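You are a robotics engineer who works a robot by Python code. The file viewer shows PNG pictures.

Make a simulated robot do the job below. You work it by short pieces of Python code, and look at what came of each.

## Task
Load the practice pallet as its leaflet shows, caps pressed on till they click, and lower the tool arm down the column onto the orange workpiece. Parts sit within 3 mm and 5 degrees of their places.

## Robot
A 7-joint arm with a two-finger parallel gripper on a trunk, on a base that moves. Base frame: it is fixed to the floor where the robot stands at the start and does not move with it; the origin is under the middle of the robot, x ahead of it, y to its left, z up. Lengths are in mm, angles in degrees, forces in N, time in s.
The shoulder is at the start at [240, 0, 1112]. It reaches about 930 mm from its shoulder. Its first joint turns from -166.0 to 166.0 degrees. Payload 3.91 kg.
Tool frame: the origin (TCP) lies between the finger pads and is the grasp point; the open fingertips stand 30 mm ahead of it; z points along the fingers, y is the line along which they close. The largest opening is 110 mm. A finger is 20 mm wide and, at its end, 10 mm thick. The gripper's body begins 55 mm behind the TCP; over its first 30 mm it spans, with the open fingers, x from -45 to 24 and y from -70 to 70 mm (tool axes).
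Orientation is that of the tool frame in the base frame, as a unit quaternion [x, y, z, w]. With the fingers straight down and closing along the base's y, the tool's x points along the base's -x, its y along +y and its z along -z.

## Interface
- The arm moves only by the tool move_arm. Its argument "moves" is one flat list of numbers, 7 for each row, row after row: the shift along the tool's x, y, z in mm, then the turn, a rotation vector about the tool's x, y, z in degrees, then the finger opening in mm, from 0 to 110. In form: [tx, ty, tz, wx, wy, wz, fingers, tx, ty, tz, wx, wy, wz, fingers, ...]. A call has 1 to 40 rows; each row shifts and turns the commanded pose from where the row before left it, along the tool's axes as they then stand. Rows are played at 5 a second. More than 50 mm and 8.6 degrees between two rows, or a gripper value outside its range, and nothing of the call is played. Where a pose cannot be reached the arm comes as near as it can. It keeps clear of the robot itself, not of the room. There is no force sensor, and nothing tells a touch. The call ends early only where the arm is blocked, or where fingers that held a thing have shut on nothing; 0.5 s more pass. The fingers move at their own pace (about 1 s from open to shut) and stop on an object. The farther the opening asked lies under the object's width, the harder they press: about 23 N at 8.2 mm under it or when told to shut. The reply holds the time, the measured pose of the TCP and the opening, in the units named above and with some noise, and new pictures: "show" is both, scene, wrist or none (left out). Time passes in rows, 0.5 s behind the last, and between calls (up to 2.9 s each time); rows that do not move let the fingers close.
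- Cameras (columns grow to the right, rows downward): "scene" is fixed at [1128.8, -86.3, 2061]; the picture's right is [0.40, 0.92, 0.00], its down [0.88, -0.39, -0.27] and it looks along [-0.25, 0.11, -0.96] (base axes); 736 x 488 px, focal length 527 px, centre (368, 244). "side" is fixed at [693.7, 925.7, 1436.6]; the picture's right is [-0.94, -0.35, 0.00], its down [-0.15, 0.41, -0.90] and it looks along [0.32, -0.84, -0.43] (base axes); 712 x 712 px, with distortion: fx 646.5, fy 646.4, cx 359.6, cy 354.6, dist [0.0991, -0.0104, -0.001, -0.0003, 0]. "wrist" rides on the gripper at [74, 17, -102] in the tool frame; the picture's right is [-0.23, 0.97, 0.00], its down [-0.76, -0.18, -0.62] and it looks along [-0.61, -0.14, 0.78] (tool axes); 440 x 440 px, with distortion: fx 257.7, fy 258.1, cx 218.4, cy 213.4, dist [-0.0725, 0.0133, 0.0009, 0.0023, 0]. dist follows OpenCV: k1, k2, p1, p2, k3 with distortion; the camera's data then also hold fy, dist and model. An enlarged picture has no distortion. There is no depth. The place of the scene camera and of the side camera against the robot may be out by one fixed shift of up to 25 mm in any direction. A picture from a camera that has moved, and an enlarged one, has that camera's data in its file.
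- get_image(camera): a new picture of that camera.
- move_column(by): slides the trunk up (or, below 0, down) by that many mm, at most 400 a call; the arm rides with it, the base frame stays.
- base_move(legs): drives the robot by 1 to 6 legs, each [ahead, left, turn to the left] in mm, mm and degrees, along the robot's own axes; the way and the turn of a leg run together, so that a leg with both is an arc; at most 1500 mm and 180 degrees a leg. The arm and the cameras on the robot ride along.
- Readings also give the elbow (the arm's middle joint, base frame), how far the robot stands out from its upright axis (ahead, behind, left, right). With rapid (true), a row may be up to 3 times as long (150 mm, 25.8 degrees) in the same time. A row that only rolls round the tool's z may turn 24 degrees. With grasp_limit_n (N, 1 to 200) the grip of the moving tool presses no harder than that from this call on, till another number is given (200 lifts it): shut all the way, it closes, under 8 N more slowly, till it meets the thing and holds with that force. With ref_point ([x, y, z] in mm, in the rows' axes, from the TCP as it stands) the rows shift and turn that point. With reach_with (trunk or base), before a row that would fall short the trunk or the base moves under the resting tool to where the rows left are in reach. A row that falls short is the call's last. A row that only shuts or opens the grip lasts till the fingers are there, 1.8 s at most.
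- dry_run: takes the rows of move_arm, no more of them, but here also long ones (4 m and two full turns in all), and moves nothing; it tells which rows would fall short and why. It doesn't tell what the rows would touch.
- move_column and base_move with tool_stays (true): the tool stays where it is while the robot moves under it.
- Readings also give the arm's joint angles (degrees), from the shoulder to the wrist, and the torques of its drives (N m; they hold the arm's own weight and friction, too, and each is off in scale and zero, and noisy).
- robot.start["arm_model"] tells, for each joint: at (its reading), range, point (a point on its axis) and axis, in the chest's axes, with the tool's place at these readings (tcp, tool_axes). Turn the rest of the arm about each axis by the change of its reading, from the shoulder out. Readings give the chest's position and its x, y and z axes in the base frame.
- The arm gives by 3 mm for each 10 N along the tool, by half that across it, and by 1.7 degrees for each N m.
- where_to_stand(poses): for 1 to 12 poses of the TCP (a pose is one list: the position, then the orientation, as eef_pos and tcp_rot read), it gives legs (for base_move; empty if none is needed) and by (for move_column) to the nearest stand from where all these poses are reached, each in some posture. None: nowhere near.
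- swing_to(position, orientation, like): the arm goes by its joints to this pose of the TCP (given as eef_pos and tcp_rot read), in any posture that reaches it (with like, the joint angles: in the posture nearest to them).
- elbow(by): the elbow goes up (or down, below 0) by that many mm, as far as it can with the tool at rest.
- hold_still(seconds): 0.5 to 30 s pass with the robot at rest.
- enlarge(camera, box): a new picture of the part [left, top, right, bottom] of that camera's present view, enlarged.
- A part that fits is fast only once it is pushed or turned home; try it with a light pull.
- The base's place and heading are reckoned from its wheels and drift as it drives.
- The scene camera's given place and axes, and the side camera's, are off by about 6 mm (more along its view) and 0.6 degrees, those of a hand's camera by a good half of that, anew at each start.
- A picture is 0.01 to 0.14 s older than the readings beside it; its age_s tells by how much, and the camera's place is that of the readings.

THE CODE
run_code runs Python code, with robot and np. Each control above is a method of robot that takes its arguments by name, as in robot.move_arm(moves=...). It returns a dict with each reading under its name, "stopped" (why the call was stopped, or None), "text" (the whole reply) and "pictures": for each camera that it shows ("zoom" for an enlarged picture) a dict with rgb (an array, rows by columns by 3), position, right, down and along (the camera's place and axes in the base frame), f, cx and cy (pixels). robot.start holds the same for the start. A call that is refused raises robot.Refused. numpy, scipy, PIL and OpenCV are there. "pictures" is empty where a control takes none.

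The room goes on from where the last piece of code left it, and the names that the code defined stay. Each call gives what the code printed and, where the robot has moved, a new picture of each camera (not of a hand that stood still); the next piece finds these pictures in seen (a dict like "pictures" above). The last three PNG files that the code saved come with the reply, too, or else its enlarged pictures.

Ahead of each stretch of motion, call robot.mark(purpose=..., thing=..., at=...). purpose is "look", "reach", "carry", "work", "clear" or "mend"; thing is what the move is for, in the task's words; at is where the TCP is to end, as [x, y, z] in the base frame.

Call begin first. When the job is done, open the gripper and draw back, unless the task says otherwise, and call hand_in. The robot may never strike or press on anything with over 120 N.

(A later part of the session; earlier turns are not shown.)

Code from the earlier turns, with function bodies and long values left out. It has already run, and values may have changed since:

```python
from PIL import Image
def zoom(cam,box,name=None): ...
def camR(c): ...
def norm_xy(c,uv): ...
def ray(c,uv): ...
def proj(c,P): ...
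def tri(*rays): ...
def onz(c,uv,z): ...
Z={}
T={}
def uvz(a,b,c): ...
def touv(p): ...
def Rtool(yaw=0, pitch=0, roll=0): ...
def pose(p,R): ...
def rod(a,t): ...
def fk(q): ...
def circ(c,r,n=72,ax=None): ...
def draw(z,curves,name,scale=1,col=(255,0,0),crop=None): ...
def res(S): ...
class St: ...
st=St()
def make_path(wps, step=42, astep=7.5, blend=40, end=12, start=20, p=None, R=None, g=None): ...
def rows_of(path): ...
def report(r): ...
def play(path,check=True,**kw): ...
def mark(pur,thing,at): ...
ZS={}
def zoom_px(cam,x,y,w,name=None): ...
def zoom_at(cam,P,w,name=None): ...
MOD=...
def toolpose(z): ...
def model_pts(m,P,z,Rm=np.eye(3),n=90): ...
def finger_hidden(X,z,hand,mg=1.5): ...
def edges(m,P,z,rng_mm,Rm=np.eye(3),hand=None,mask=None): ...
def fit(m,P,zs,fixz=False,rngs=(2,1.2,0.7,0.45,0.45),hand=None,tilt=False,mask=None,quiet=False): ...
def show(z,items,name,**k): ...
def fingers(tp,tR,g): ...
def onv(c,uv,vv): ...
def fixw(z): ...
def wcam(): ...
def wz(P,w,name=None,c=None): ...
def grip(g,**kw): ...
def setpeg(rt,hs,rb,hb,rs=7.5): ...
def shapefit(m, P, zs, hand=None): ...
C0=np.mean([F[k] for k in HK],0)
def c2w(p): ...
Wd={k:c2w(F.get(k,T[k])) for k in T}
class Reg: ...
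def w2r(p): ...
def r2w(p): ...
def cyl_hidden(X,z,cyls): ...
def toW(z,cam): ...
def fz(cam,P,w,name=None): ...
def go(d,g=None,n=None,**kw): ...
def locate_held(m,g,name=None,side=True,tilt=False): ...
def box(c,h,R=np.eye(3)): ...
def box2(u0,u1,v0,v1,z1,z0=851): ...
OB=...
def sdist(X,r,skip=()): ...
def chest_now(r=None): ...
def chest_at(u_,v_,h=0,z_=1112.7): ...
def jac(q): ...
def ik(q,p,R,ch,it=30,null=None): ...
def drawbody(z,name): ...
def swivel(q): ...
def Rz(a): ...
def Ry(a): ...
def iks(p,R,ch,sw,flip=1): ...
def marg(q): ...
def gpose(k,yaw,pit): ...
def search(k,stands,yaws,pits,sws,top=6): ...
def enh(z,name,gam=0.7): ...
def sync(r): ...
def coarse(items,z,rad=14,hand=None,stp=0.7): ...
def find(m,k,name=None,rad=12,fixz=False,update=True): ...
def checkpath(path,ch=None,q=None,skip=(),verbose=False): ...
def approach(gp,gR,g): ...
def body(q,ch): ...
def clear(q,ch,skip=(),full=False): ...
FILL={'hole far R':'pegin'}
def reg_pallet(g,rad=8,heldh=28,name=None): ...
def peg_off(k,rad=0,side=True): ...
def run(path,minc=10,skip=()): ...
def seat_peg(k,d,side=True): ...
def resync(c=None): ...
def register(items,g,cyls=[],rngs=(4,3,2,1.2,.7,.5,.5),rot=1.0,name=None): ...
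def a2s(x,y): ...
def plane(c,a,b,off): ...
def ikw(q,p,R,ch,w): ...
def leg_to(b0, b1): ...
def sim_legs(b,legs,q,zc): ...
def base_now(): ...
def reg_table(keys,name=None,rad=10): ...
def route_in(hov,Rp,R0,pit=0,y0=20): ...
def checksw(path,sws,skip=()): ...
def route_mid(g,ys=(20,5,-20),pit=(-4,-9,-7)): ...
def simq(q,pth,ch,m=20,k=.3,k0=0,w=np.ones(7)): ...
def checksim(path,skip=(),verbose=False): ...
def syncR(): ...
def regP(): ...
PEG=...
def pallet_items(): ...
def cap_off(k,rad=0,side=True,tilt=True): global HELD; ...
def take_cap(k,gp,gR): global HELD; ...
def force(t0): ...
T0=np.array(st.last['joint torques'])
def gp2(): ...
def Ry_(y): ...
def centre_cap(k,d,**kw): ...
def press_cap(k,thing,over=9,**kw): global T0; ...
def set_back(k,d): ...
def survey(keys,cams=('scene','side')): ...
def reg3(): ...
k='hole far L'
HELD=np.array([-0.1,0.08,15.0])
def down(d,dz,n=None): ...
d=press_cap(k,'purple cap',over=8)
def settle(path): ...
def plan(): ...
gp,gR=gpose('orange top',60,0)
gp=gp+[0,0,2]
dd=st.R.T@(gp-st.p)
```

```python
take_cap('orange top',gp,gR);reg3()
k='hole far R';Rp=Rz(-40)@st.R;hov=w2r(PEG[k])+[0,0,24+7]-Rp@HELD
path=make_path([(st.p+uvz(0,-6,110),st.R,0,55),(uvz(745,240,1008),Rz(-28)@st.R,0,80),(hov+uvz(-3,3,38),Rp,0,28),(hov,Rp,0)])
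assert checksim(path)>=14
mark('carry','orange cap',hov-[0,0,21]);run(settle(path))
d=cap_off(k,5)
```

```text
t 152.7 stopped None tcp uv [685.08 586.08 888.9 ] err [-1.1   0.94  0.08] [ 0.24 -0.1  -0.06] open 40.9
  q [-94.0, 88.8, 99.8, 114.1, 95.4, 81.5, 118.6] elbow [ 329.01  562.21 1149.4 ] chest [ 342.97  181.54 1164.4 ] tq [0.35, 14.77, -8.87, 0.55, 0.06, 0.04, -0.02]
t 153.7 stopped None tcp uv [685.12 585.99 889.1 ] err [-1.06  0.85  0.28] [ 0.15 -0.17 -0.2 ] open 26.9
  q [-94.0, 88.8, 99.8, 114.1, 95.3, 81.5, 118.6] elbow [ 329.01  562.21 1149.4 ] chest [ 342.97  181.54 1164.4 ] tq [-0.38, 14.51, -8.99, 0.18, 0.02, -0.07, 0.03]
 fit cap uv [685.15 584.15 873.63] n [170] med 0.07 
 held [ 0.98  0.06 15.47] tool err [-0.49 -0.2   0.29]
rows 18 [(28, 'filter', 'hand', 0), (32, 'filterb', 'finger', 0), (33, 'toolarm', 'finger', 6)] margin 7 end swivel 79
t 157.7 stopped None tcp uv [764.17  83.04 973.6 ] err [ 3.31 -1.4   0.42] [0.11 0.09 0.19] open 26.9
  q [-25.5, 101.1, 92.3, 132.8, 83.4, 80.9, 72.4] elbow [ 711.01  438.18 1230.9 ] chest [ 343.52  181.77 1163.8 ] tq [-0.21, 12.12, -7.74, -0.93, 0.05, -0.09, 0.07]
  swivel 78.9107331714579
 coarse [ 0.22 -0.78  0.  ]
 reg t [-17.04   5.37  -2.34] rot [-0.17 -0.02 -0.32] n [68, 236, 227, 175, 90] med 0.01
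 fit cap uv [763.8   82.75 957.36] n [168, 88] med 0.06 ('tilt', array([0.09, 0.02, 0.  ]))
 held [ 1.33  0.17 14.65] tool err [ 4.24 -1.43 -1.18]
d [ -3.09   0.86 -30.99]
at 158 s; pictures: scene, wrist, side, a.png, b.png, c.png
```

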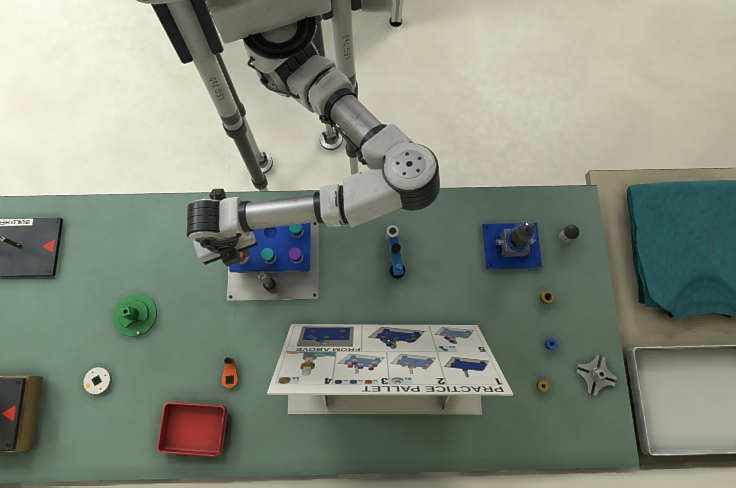

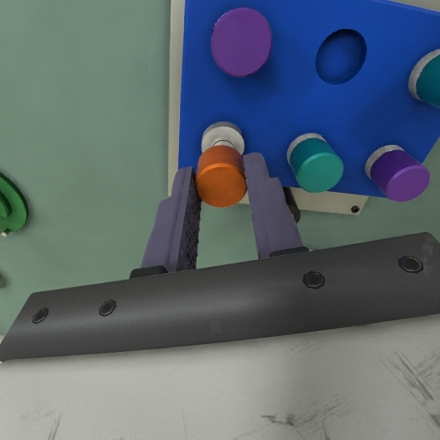

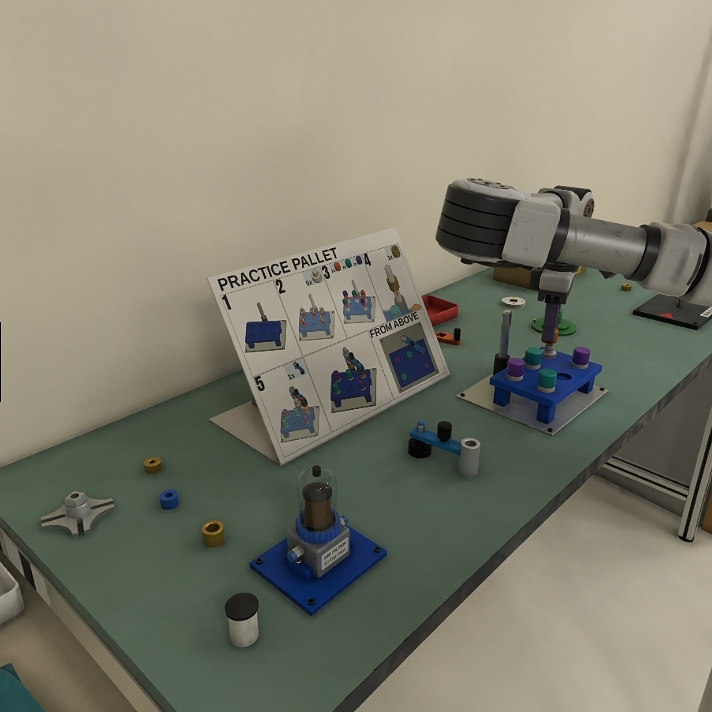

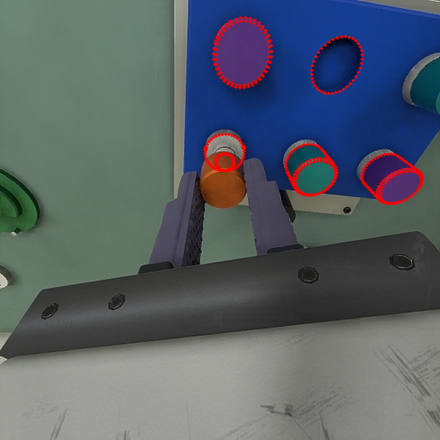

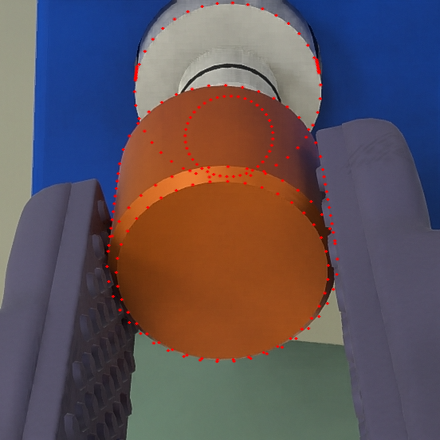

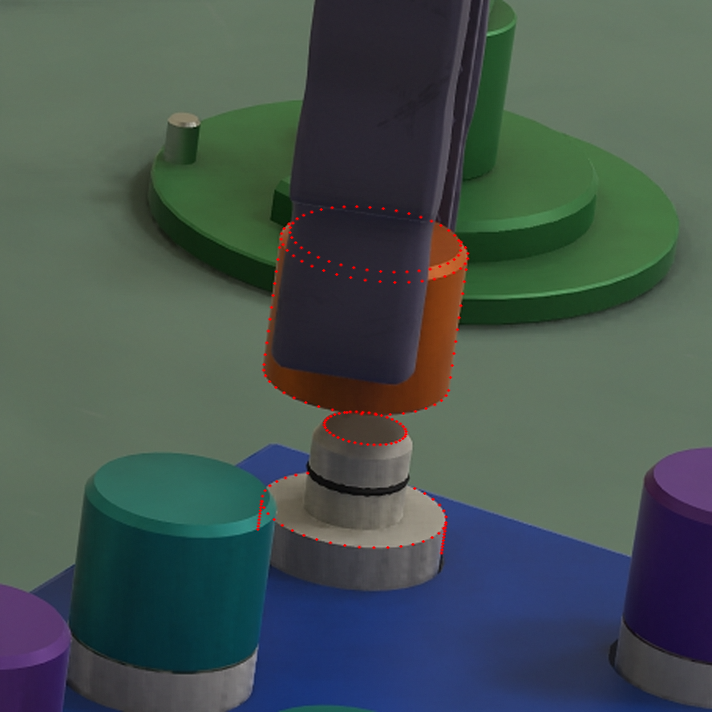

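```python
d=press_cap(k,'orange cap',over=8)
```

```text
reg t [-17.02   5.38  -2.35] rot [-0.17 -0.03 -0.32] n [68, 237, 226, 174, 90] med 0.02
 fit cap uv [763.8   82.75 957.35] n [169, 88] med 0.07 ('tilt', array([ 0.1 , -0.01,  0.  ]))
 held [ 1.33  0.17 14.66] tool err [0. 0. 0.]
d [ -3.08   0.87 -30.98]
t 158.4 stopped None tcp uv [759.71  84.65 970.6 ] err [-2.31  0.77  2.07] [0.11 0.09 0.19] open 26.9
  q [-25.8, 101.0, 92.5, 133.6, 83.7, 80.8, 72.0] elbow [ 717.37  436.17 1231.9 ] chest [ 343.52  181.77 1163.8 ] tq [0.18, 11.72, -7.78, -1.22, 0.03, -0.08, 0.02]
 reg t [-17.47   5.91  -3.03] rot [-0.17  0.1  -0.35] n [61, 237, 225, 178, 90] med 0.02
 fit cap uv [759.86  84.49 954.53] n [168, 88] med 0.06 ('tilt', array([0.12, 0.07, 0.  ]))
 held [ 1.14  0.11 15.08] tool err [-1.03  0.86  1.08]
d [  0.43  -0.37 -28.92]
t 160.2 stopped None tcp uv [759.95  84.32 949.9 ] err [-1.05 -0.2   7.21] [ 0.09 -0.17  0.41] open 27.0
  q [-25.1, 99.6, 95.9, 133.8, 87.4, 79.2, 71.0] elbow [ 716.97  437.64 1221.6 ] chest [ 342.91  181.95 1163.9 ] tq [1.33, 10.24, -3.52, 0.04, -0.24, -0.4, -0.03]
  force by the hand (u,v,z) [ -1.95  -1.05 -12.35]
 reg t [-17.34   5.99  -2.38] rot [-0.25  0.06 -0.29] n [0, 233, 114, 175, 90] med 0.02
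 fit cap uv [757.95  84.51 934.37] n [91, 30] med 0.08 ('tilt', array([0.14, 2.53, 0.  ]))
 held [ 2.02  0.57 13.65] tool err [-1.02  0.11  5.33]
d [ 2.51 -0.24 -7.99]
t 161.2 stopped None tcp uv [759.1   84.29 955.2 ] err [-0.89 -0.35 -4.32] [0.   0.04 0.19] open 26.9
  q [-25.3, 100.1, 94.8, 133.8, 86.0, 79.7, 71.4] elbow [ 718.57  437.44 1226.1 ] chest [ 343.39  181.83 1163.8 ] tq [-0.52, 12.61, -8.11, -1.47, -0.01, 0.07, 0.01]
  force by the hand (u,v,z) [0.31 1.88 2.49]
 reg t [-16.99   6.17  -2.48] rot [-0.21 -0.   -0.38] n [0, 236, 156, 174, 90] med 0.02
 fit cap uv [758.12  85.08 942.62] n [111, 53] med 0.11 ('tilt', array([-1.38, -4.58,  0.  ]))
 held [ 1.72  0.99 12.11] tool err [ 0.08  0.06 -4.79]
d [  2.58  -0.69 -16.36]
cap top from hole [-2.23  0.59 37.36]
at 161 s; pictures: scene, wrist, side, a.png, c.png, b.png
```

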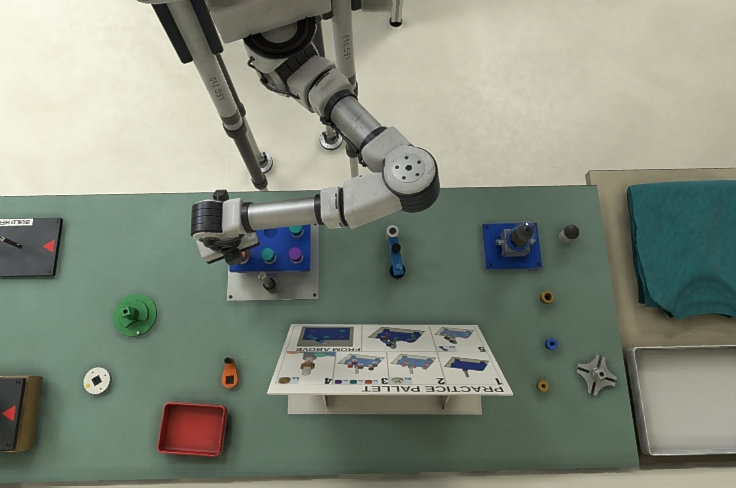

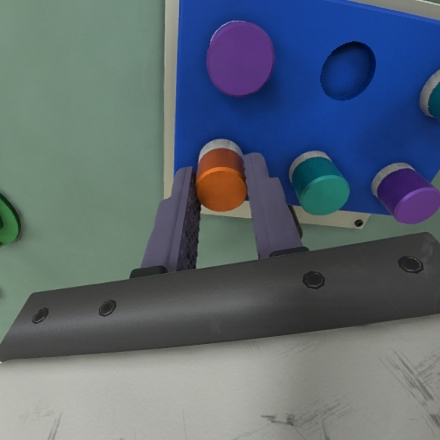

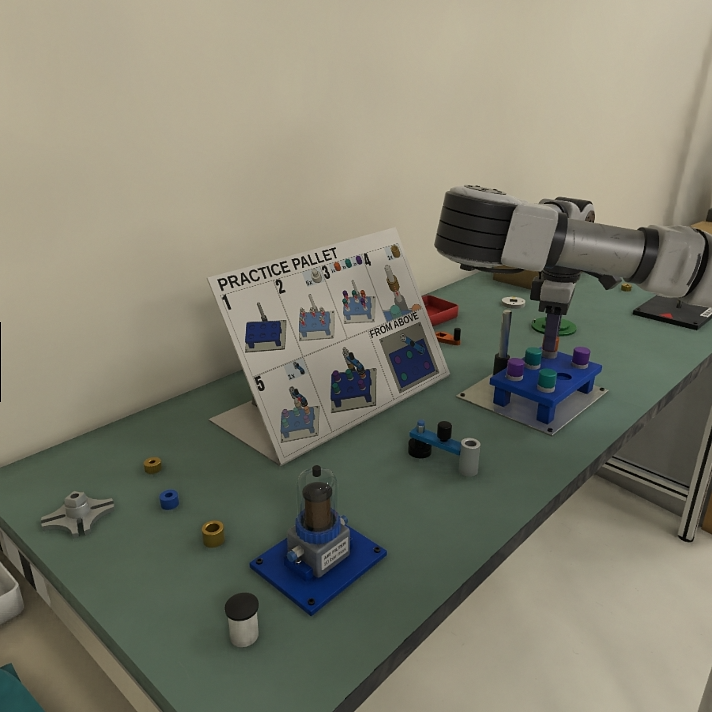

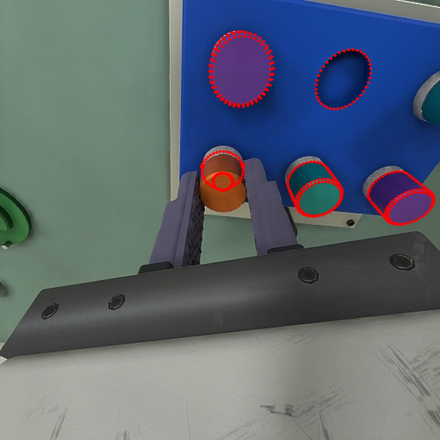

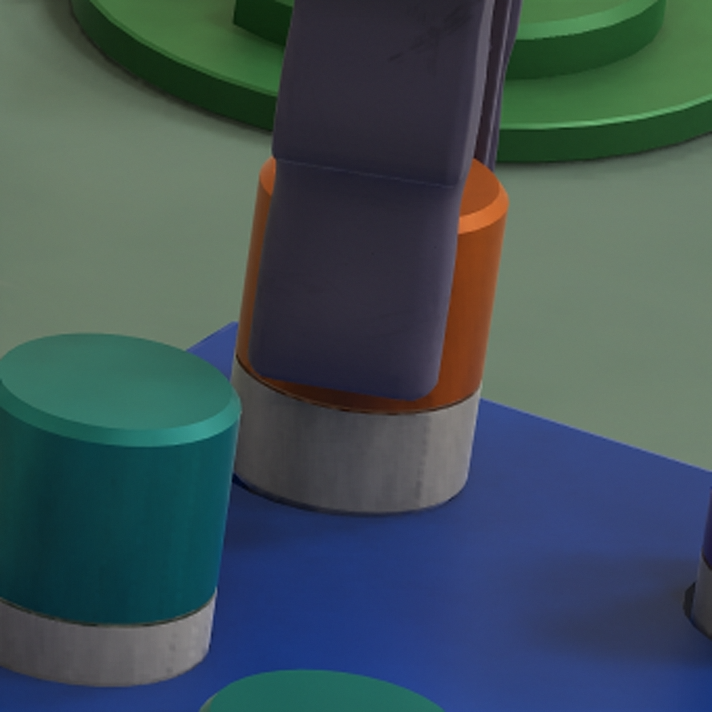

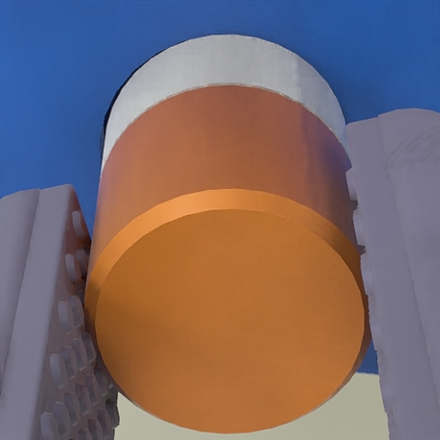

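```python
for h in ([1.1,0.1,12.5],[1.1,0.1,11.5],[1.1,.1,10.5]):
    HELD=np.array(h);P,zs,c=locate_held('cap',28,tilt=True);print(touv(P-w2r(Wd[k])))
HELD=(P-c['tp'])@c['tR'];d=cap_off(k);print('cap top from hole',touv(PEG[k]-Wd[k]-d))
```

```text
fit cap uv [759.5   84.62 942.61] n [167, 59] med 0.06 ('tilt', array([-0.06, -0.14,  0.  ]))
 held [ 0.58  0.09 12.12] tool err [0. 0. 0.]
[-0.85  0.21 37.35]
 fit cap uv [759.49  84.63 942.6 ] n [165, 60] med 0.06 ('tilt', array([-0.01, -0.11,  0.  ]))
 held [ 0.58  0.1  12.13] tool err [0. 0. 0.]
[-0.86  0.22 37.34]
 fit cap uv [759.54  84.65 942.54] n [165, 61] med 0.06 ('tilt', array([ 0.05, -0.09,  0.  ]))
 held [ 0.53  0.1  12.18] tool err [0. 0. 0.]
[-0.81  0.23 37.28]
 reg t [-17.     6.19  -2.47] rot [-0.2   0.02 -0.38] n [0, 236, 156, 175, 90] med 0.02
 fit cap uv [759.5   84.63 942.58] n [165, 60] med 0.06 ('tilt', array([ 0.01, -0.11,  0.  ]))
 held [ 0.57  0.1  12.14] tool err [0. 0. 0.]
d [  1.2   -0.23 -16.34]
cap top from hole [-0.85  0.14 37.34]
at 161 s; pictures: a.png, b.png, c.png
```

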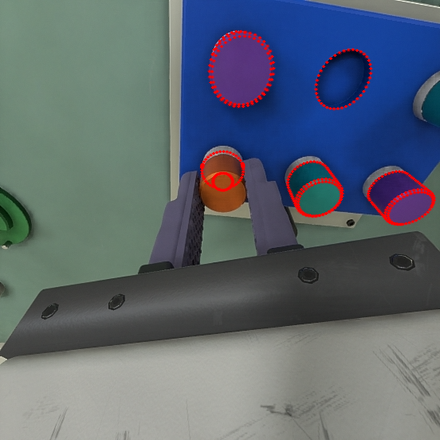

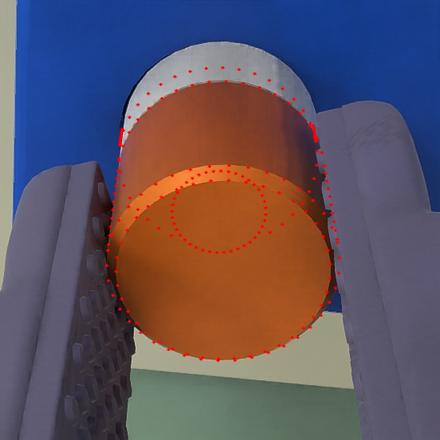

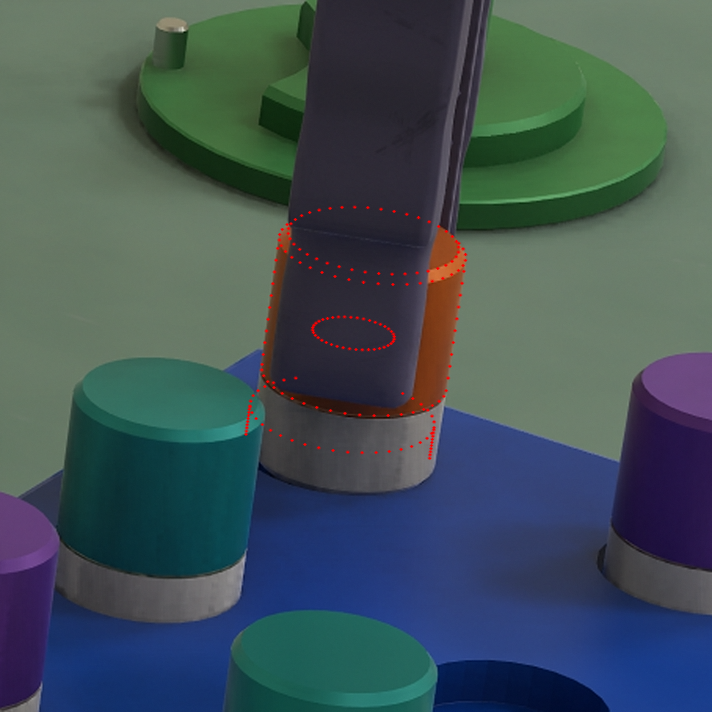

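```python
e=Wd[k]-PEG[k]+d;down(e*.85,-(e[2]+31)+0.1,n=2);force(T0);d=cap_off(k);print('cap top from hole',touv(PEG[k]-Wd[k]-d));FILL[k]='cap';reg3()
Z['br']=fz('side',w2r(Wd['brass top'])-[0,0,11],50,'a.png');Z['co']=fz('side',w2r(Wd['col top'])-[0,0,55],80,'b.png');Z['ta']=fz('side',w2r(Wd['knob top'])-[0,0,33],90,'c.png')
for kk,t in [('br','brass top'),('co','col top'),('ta','knob top'),('ta','sleeve top'),('ta','nipple top')]:
    z=Z[kk];P=w2r(Wd[t]);print(t,touv(P),((P-z['position'])@z['along'])/z['f'],proj(z,P),proj(z,P-[0,0,10]))
```

```text
t 162.0 stopped None tcp uv [761.08  84.47 949.2 ] err [ 0.29 -0.11  0.92] [0.   0.04 0.19] open 26.9
  q [-25.1, 99.7, 95.9, 133.6, 87.0, 79.2, 71.3] elbow [ 715.81  434.44 1221.4 ] chest [ 343.39  181.83 1163.8 ] tq [0.98, 12.34, -7.79, -0.98, -0.04, -0.04, -0.05]
  force by the hand (u,v,z) [-0.61 -0.34  0.99]
 reg t [-17.43   6.37  -1.94] rot [-0.17  0.04 -0.36] n [0, 238, 114, 168, 90] med 0.02
 fit cap uv [760.17  84.64 936.84] n [167, 62] med 0.06 ('tilt', array([ 0.09, -0.07,  0.  ]))
 held [ 0.71  0.13 11.81] tool err [0.08 0.15 0.37]
d [  0.14  -0.06 -10.11]
cap top from hole [ 0.21 -0.03 31.11]
brass top [860.58 768.12 869.27] 0.09026461048334902 [[363.45 247.15]] [[373.89 334.29]]
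col top [820.23 145.06 995.18] 0.20337833350825504 [[383.59 111.84]] [[378.8  157.49]]
knob top [747.62 427.04 914.82] 0.1902666800778913 [[370.63 206.72]] [[367.66 251.58]]
sleeve top [704.01 421.9  899.03] 0.1870492660994697 [[572.12 351.73]] [[568.2  396.72]]
nipple top [788.28 431.52 905.07] 0.19535519177872454 [[184.57 184.06]] [[182.47 227.85]]
at 162 s; pictures: scene, wrist, side, a.png, b.png, c.png
```

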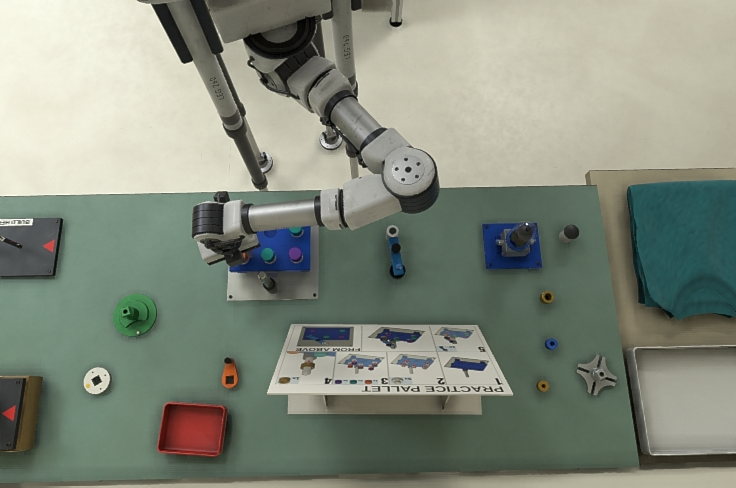

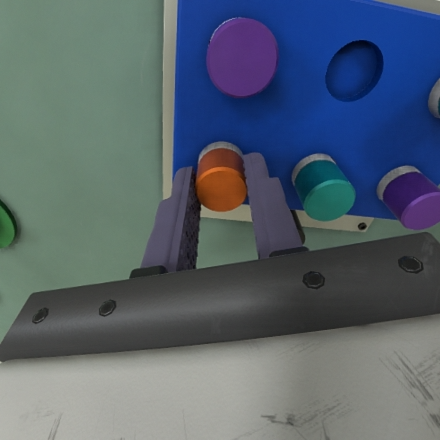

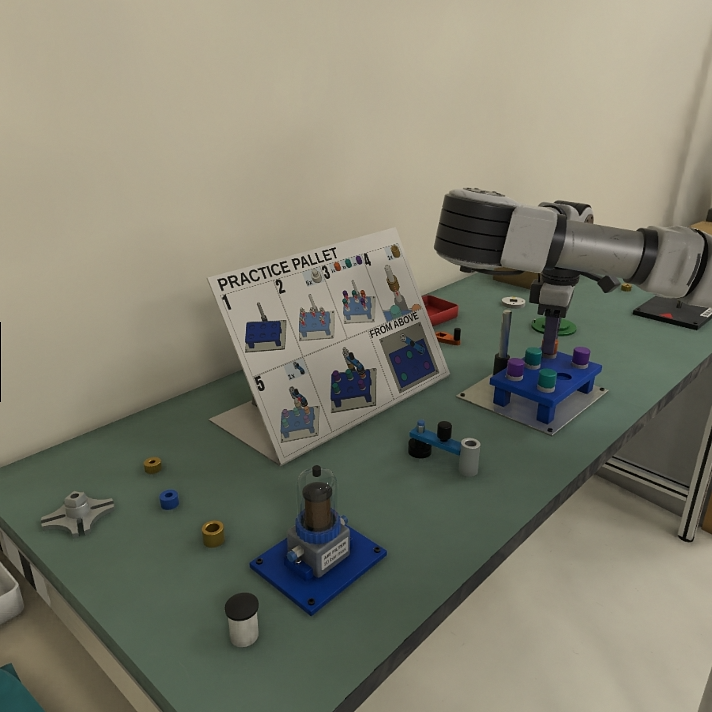

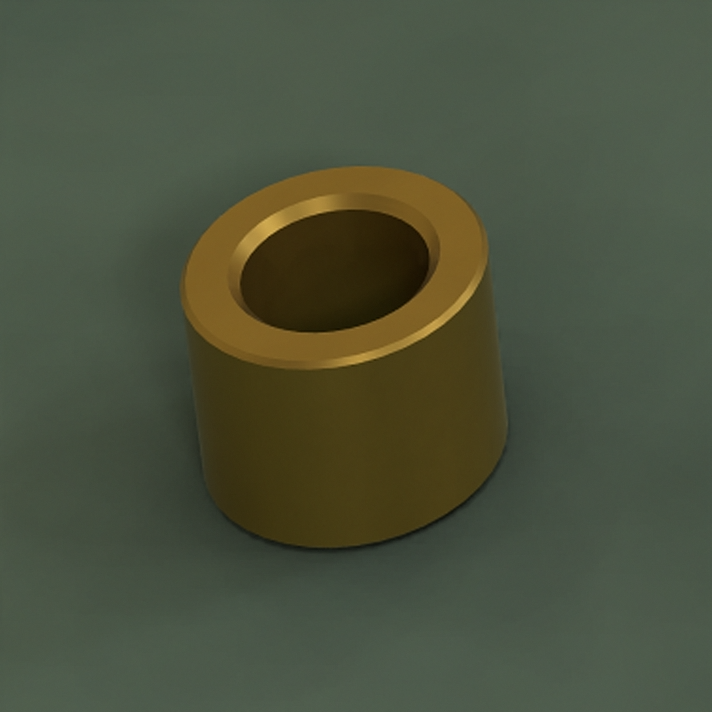

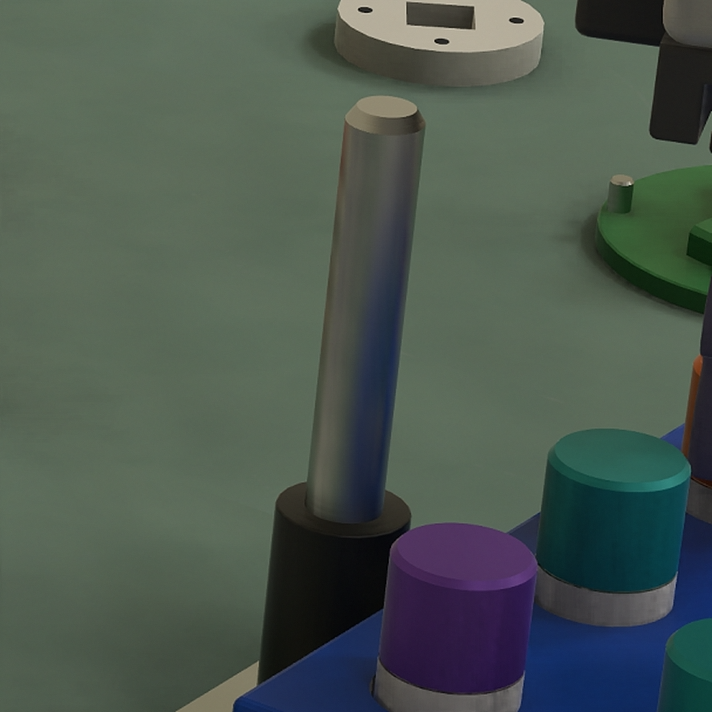

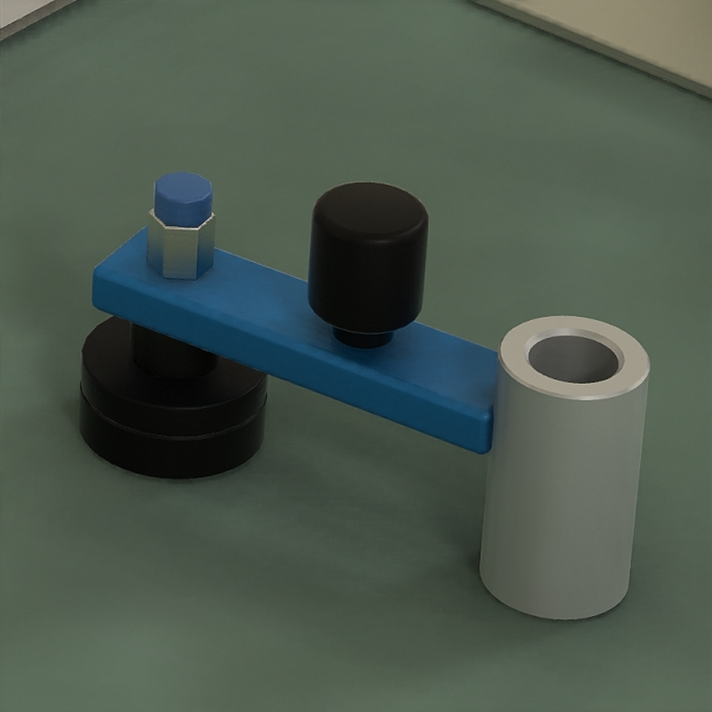

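```python
MOD['brass']=dict(prof=[(0,13.5),(-.5,14),(-21,14)],circ=[(0,9.65),(-.5,14),(-20.6,14)],lines=[(-1,-20,14)])
MOD['col']=dict(prof=[(0,6),(-3,8),(-90,8),(-90.001,14),(-140,14)],circ=[(0,6),(-3,8),(-90.001,14)],lines=[(-3,-45,8),(-45,-88,8)])
def wfit(m,key,**kw): return fit(m,Wd[key],[toW(ZS[key][0],'scene'),toW(ZS[key][1],'side')],rngs=(1.5,1,.7,.5,.5),**kw)
Pc=wfit('col','col top');print(touv(Pc-C0));Wd['col top']=Pc
Pb=fit('brass',T['brass top'],ZS['brass top']);Wd['brass top']=c2w(Pb);print(touv(w2r(Wd['brass top'])))
OB['filter']=box2(715,785,665,735,995)
def bpose(): R=Rtool(105,0);return w2r(Wd['brass top'])+[0,0,20],R
gp,gR=bpose()
def plan(): return make_path([(st.p+uvz(-6,0,62),st.R,44,35),(uvz(755,250,1020),Rtool(45,0),46,90),(uvz(850,620,1005),Rtool(95,0),46,90),(gp+[0,0,85],gR,46,40),(gp+[0,0,32],gR,46)])
checksim([(p,R,g) for p,R,g in plan()]+[(gp,gR,40)])
assert checksim(plan())>=15
mark('clear','orange cap',st.p+[0,0,60]);grip(41);syncR()
mark('reach','brass sleeve',gp);run(plan())
P=find('brass','brass top','a.png',rad=8);resync()
gp,gR=bpose();dd=st.R.T@(gp-st.p);print(dd);checksim([(gp,gR,40)])
survey(list(FILL),('scene',));fz('scene',w2r(C0),120,'b.png');
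```

```text
fit col uv [837.57 139.25 998.25] n [283, 169] med 0.04 
[89.83  0.81 90.73]
 fit brass uv [873.64 768.5  873.89] n [162, 179] med 0.11 
[860.1  768.69 870.19]
rows 23 [(25, 'filter', 'hand', 20), (29, 'column', 'finger', 3), (29, 'filterb', 'finger', 22)] margin 9 end swivel 83
rows 22 [(25, 'filter', 'hand', 20), (29, 'column', 'finger', 3), (42, 'toolarm', 'finger', 10)] margin 9 end swivel 83
t 162.8 stopped None tcp uv [760.99  84.43 948.8 ] err [ 0.12 -0.3   0.14] [0.   0.04 0.19] open 40.8
  q [-25.1, 99.6, 95.9, 133.6, 87.1, 79.2, 71.3] elbow [ 715.81  434.44 1221.4 ] chest [ 343.39  181.83 1163.8 ] tq [0.12, 13.1, -7.92, -0.7, 0.05, 0.03, -0.01]
t 167.6 stopped None tcp uv [859.59 768.99 920.9 ] err [-0.51  0.29 -1.29] [-0.    0.26  0.22] open 46.7
  q [-54.3, 89.4, 97.3, 41.7, 85.1, 84.8, 106.7] elbow [ 574.37  550.72 1154.2 ] chest [ 343.49  181.87 1163.9 ] tq [-0.37, 23.72, -5.84, -0.67, 0.08, -0.02, -0.04]
  swivel 83.38564517389916
 fit brass uv [862.31 770.8  865.27] n [235] med 0.02 
 moved [ 2.21  2.1  -4.92] in tool [-2.77 -1.95 54.24] tool err [ 1.18 -1.09 -2.68]
[-2.82 -1.82 34.25]
rows 1 [(25, 'filter', 'hand', 0), (29, 'filterb', 'finger', 0), (71, 'bottle', 'hand', 0)] margin 33 end swivel 84
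hole far R cap [ 0.25  0.04 31.  ]
hole far M cap [-0.25 -0.38 31.  ]
hole far L cap [-0.49 -0.23 31.  ]
hole near R cap [-0.65 -0.09 31.  ]
hole near L cap [-0.1 -0.1 31. ]
at 168 s; pictures: scene, wrist, side, a.png, b.png
```

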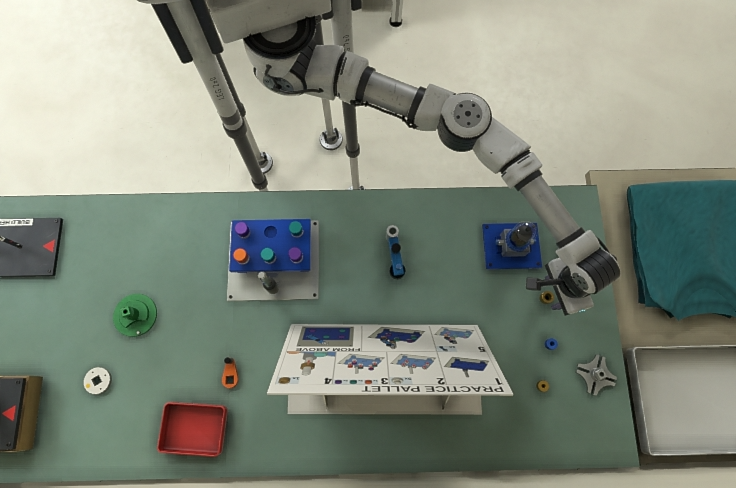

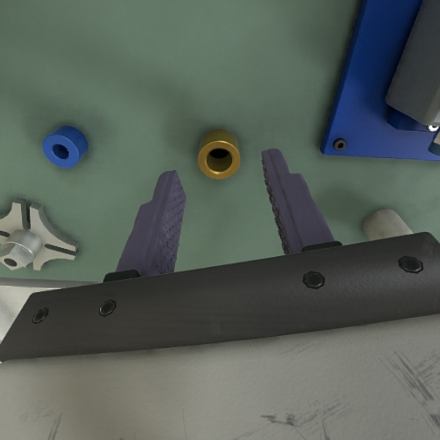

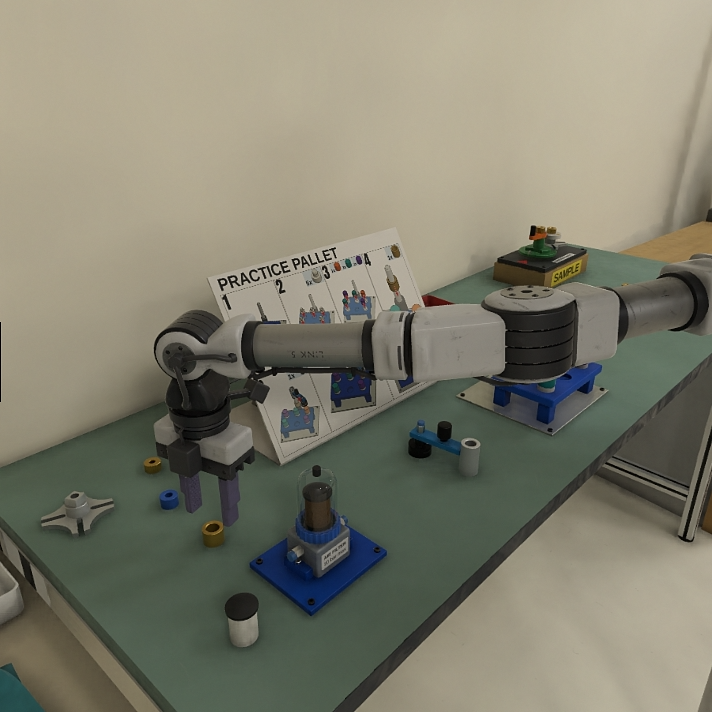

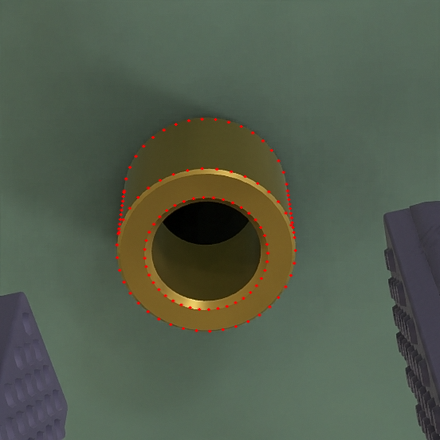

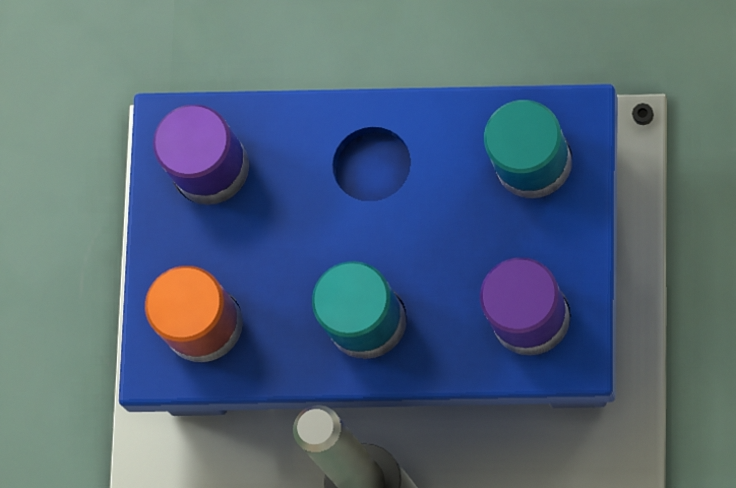

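```python
c=wcam();P=w2r(Wd['brass top']);zs=fz('side',P+[0,0,12],70)
Ps=P+coarse([('brass',P)],zs,6);Ps=fit('brass',Ps,[zs],fixz=True);zs['position']=zs['position']-(Ps-P)
draw(zs,fingers(c['tp'],c['tR'],48)+[model_pts('brass',P,zs,n=30)[0]+P],'a.png');print(((P-zs['position'])@zs['along'])/zs['f'],zs['age_s'])
```

```text
fit brass uv [862.24 773.45 865.27] n [182] med 0.09 
0.1258525390557215 0.095
at 168 s; pictures: a.png
```

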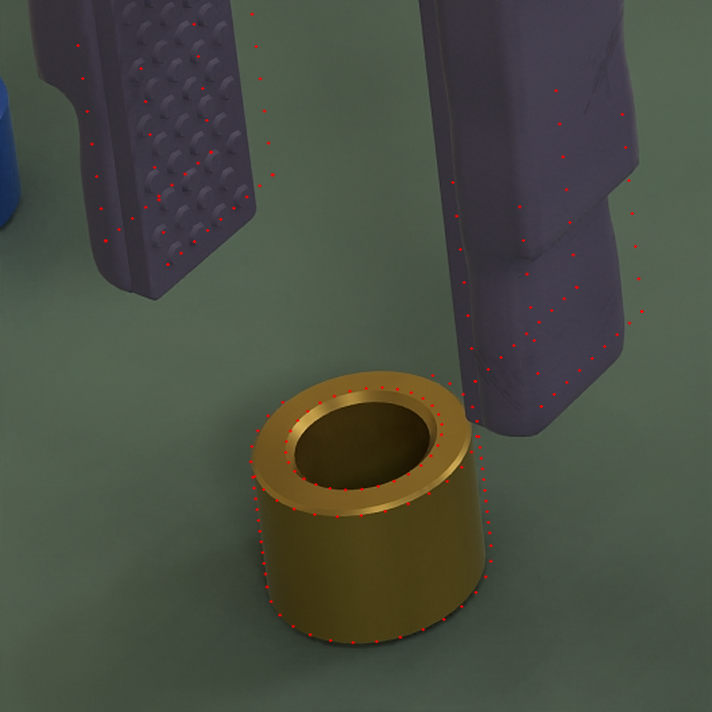

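```python
def setbrass(s): MOD['brass']=dict(prof=[(0,13.5*s),(-.5,14*s),(-21*s,14*s)],circ=[(0,9.65*s),(-.5,14*s),(-20.6*s,14*s)],lines=[(-1,-20*s,14*s)])
for s in (0.965,0.975,0.985):
    setbrass(s);print(s,end='');Pb=fit('brass',Wd['brass top'],[dict(z_,position=c2w(z_['position'])) for z_ in ZS['brass top']],rngs=(1,.7,.5,.4,.4))
setbrass(0.975);reg3()
P=find('brass','brass top','b.png',rad=8);resync();P=w2r(Wd['brass top'])
zs=fz('side',P+[0,0,12],70)
Ps=P+coarse([('brass',P)],zs,6);Ps=fit('brass',Ps,[zs],fixz=True);zs['position']=zs['position']-(Ps-P)
draw(zs,fingers(c['tp'],c['tR'],48)+[model_pts('brass',P,zs,n=30)[0]+P],'a.png')
gp,gR=bpose();print(st.R.T@(gp-st.p))
```

```text
0.965 fit brass uv [872.69 763.48 873.82] n [218, 145] med 0.08 
0.975 fit brass uv [872.74 763.61 873.87] n [220, 164] med 0.13 
0.985 fit brass uv [872.76 763.76 873.94] n [201, 186] med 0.11 
 fit brass uv [862.4  768.81 869.16] n [235] med 0.03 
 moved [ 2.29  0.12 -1.03] in tool [-0.83 -1.5  50.35] tool err [0. 0. 0.]
 fit brass uv [862.35 771.85 869.16] n [212] med 0.04 
[-0.87 -1.39 30.35]
at 168 s; pictures: b.png, a.png
```

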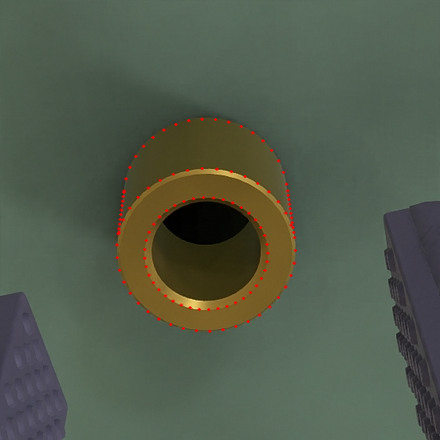

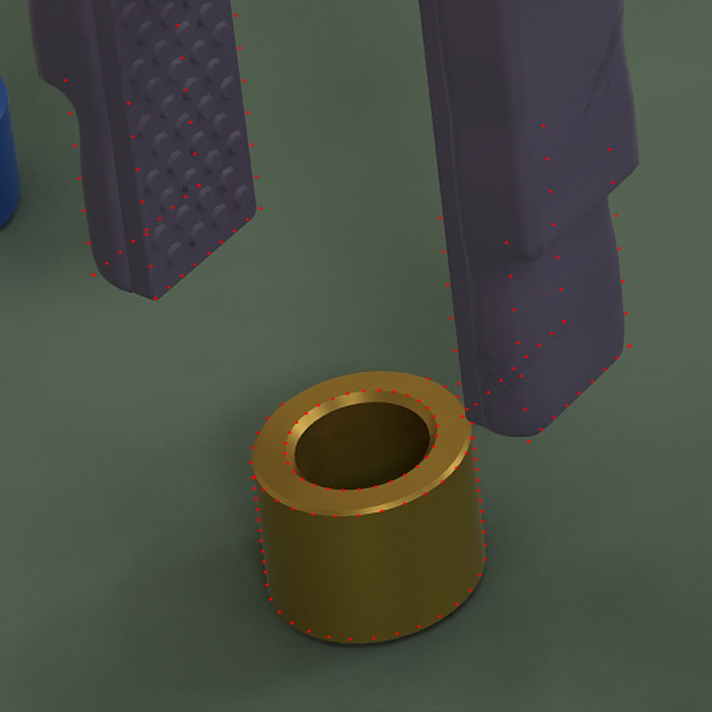

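```python
approach(gp,gR,40);grip(0)
HELD=(w2r(Wd['brass top'])-st.p)@st.R
P,zs,c=locate_held('brass',27.3,side=False);HELD=(P-c['tp'])@c['tR'];syncR();assert 24<st.last['opening']<28.5
reg3();Rp=Rz(-140)@st.R;hov=w2r(Wd['col top'])+[0,0,21+9]-Rp@HELD
path=make_path([(st.p+uvz(0,-4,100),st.R,0,45),(uvz(850,620,1025),Rz(-12)@st.R,0,90),(hov+uvz(0,8,40),Rp,0,32),(hov,Rp,0)])
assert checksim(path,skip=('column',))>=15
mark('carry','brass sleeve',hov-[0,0,99]);run(settle(path))
def col_off(m,g,ht,tilt=True):
    global HELD
    reg_pallet(g,4,heldh=ht,name='a.png');P,zs,c=locate_held(m,g,tilt=tilt);HELD=(P-c['tp'])@c['tR'];H=w2r(Wd['col top']);d=H-P;print('d',touv(d))
    for z,nm in zip([wz(P-[0,0,25],130),fz('side',P-[0,0,30],70)],['b.png','c.png']): show(z,[(m,P),('col',H)],nm,scale=2 if nm=='b.png' else 1)
    st.p=c['tp'].copy();return d
d=col_off('brass',27.3,21)
```

```text
t 168.8 stopped None tcp uv [860.88 769.52 891.4 ] err [-1.51  0.71  2.24] [0.05 0.1  0.22] open 39.8
  q [-53.3, 87.0, 98.1, 39.7, 85.8, 82.6, 107.5] elbow [ 582.11  547.98 1139.3 ] chest [ 343.43  181.73 1163.9 ] tq [-0.32, 24.15, -5.89, -0.88, 0.05, 0.02, -0.02]
t 169.6 stopped None tcp uv [861.07 769.6  891.5 ] err [-1.33  0.79  2.34] [0.05 0.1  0.22] open 26.1
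  q [-53.3, 87.0, 98.1, 39.6, 85.8, 82.6, 107.6] elbow [ 582.11  547.98 1139.3 ] chest [ 343.39  181.83 1163.9 ] tq [0.11, 23.68, -5.66, -1.0, 0.0, 0.11, 0.01]
 fit brass uv [861.77 769.88 869.29] n [179] med 0.04 
 held [-0.67 -0.05 20.86] tool err [-0.44  0.41  0.98]
rows 27 [(26, 'filter', 'hand', 0), (36, 'filterb', 'finger', 0), (80, 'toolarm', 'finger', 12)] margin 21 end swivel 85
t 175.4 stopped None tcp uv [ 816.2   145.65 1051.3 ] err [-2.96  0.39  4.06] [ 0.04 -0.12 -0.2 ] open 26.1
  q [-34.7, 100.4, 80.2, 124.9, 76.1, 91.9, 142.8] elbow [ 674.67  480.47 1234.3 ] chest [ 343.52  181.77 1163.9 ] tq [-0.37, 12.94, -8.53, -2.05, 0.03, -0.01, 0.01]
  swivel 85.12918409423766
 coarse [1.67 0.15 0.  ]
 reg t [-16.3    6.5   -1.62] rot [ 0.17  0.08 -0.24] n [240, 235, 98, 244, 72] med 0.01
 fit brass uv [ 818.75  146.72 1030.38] n [166, 135] med 0.13 ('tilt', array([3.63, 1.87, 0.  ]))
 held [-0.18  0.05 19.54] tool err [-0.69  1.48  2.67]
d [  2.63  -1.63 -33.86]
at 175 s; pictures: scene, wrist, side, a.png, b.png, c.png
```

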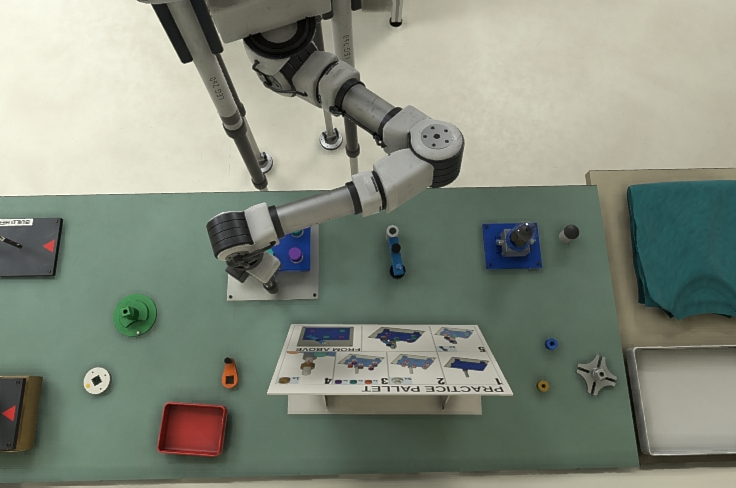

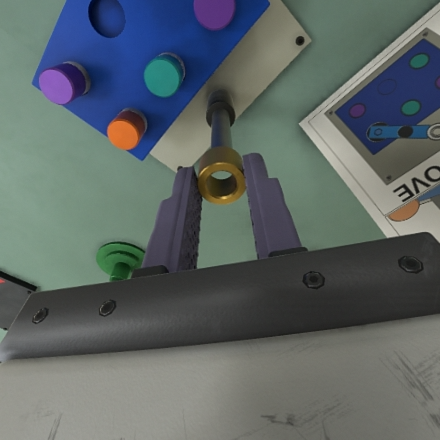

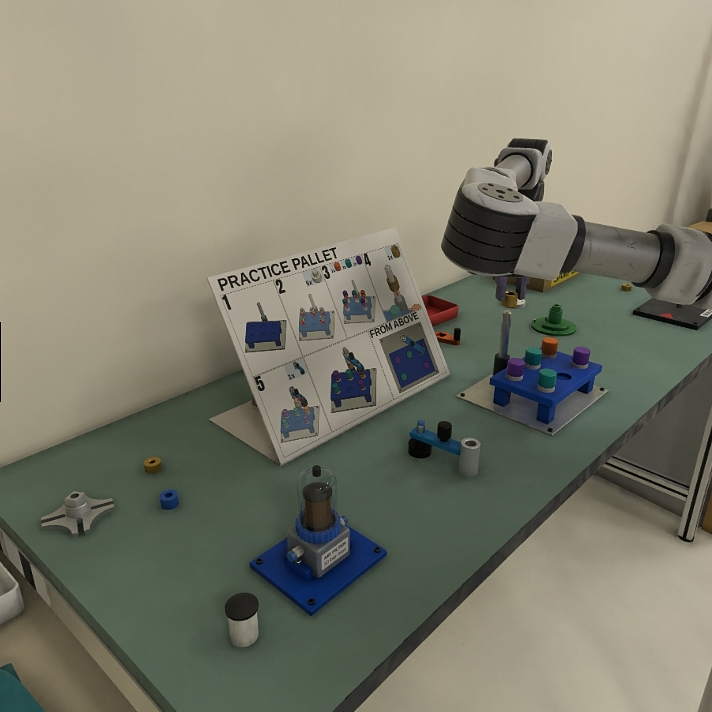

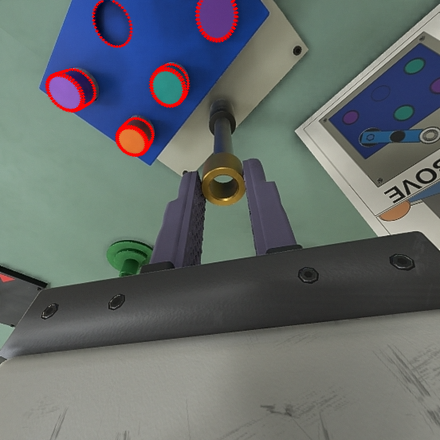

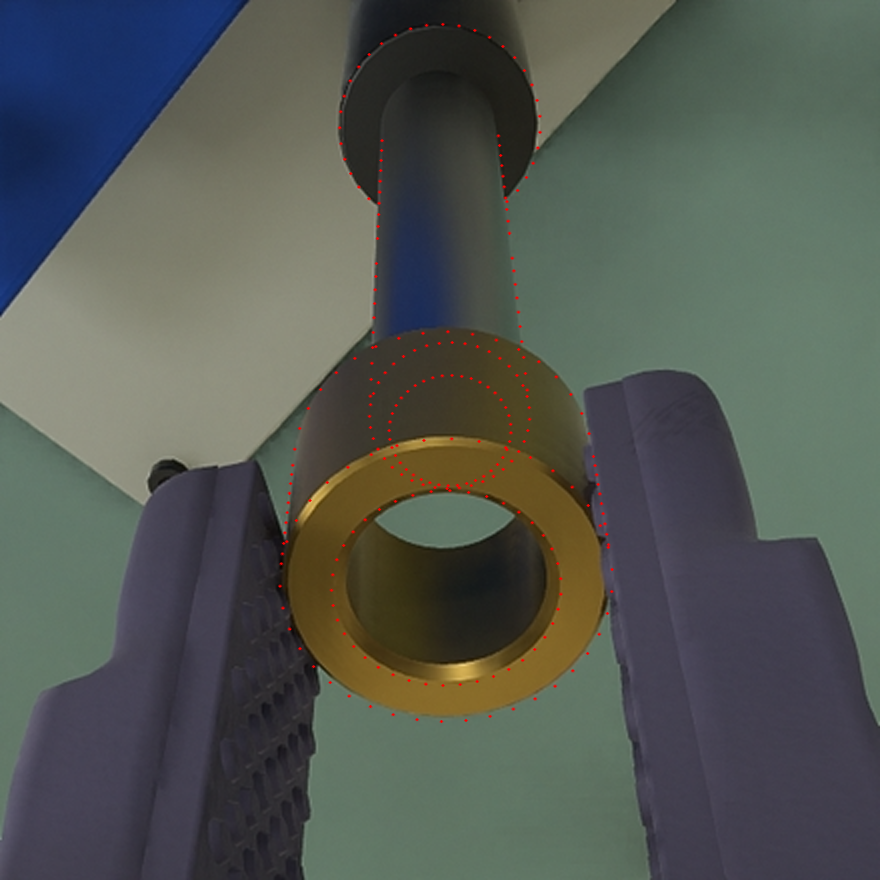

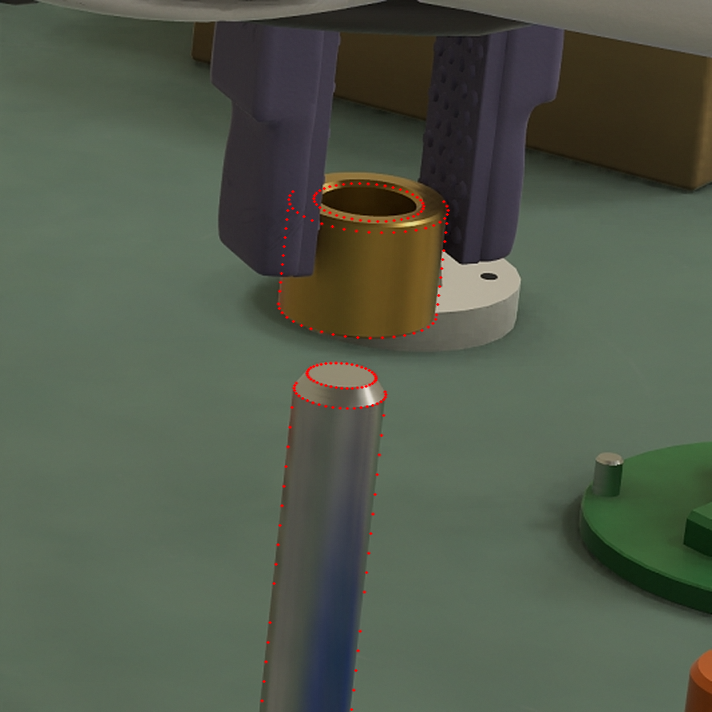

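```python
z_pick=zs[0];fit('brass',z_pick['tp']+z_pick['tR']@[-0.67,-0.05,20.86],[z_pick],hand=(z_pick['tp'],z_pick['tR'],27.3),tilt=True,rngs=(.5,.4,.3,.3))
c=wcam();hand=(c['tp'],c['tR'],27.3);P0=c['tp']+c['tR']@[-0.67,-0.05,20.86]
zw=wz(P0-[0,0,12],100,c=c);zsd=fz('side',P0-[0,0,15],45)
P=fit('brass',P0,[zw],hand=hand,tilt=True,rngs=(.8,.6,.5,.4,.3,.3));print((P-c['tp'])@c['tR'],touv(w2r(Wd['col top'])-P))
Image.fromarray(np.hstack([z_pick['rgb'],zw['rgb']])).save('a.png');show(zsd,[('brass',P),('col',w2r(Wd['col top']))],'b.png');print(z_pick['cx'],z_pick['cy'],zw['cx'],zw['cy'])
```

```text
fit brass uv [861.76 769.68 869.64] n [180] med 0.03 ('tilt', array([-0.8 , -0.01,  0.  ]))
 fit brass uv [ 818.94  146.57 1029.51] n [176] med 0.02 ('tilt', array([0.58, 0.48, 0.  ]))
[-0.42  0.03 20.41] [  2.45  -1.48 -32.99]
209.1 393.4 209.1 393.4
at 175 s; pictures: a.png, b.png
```

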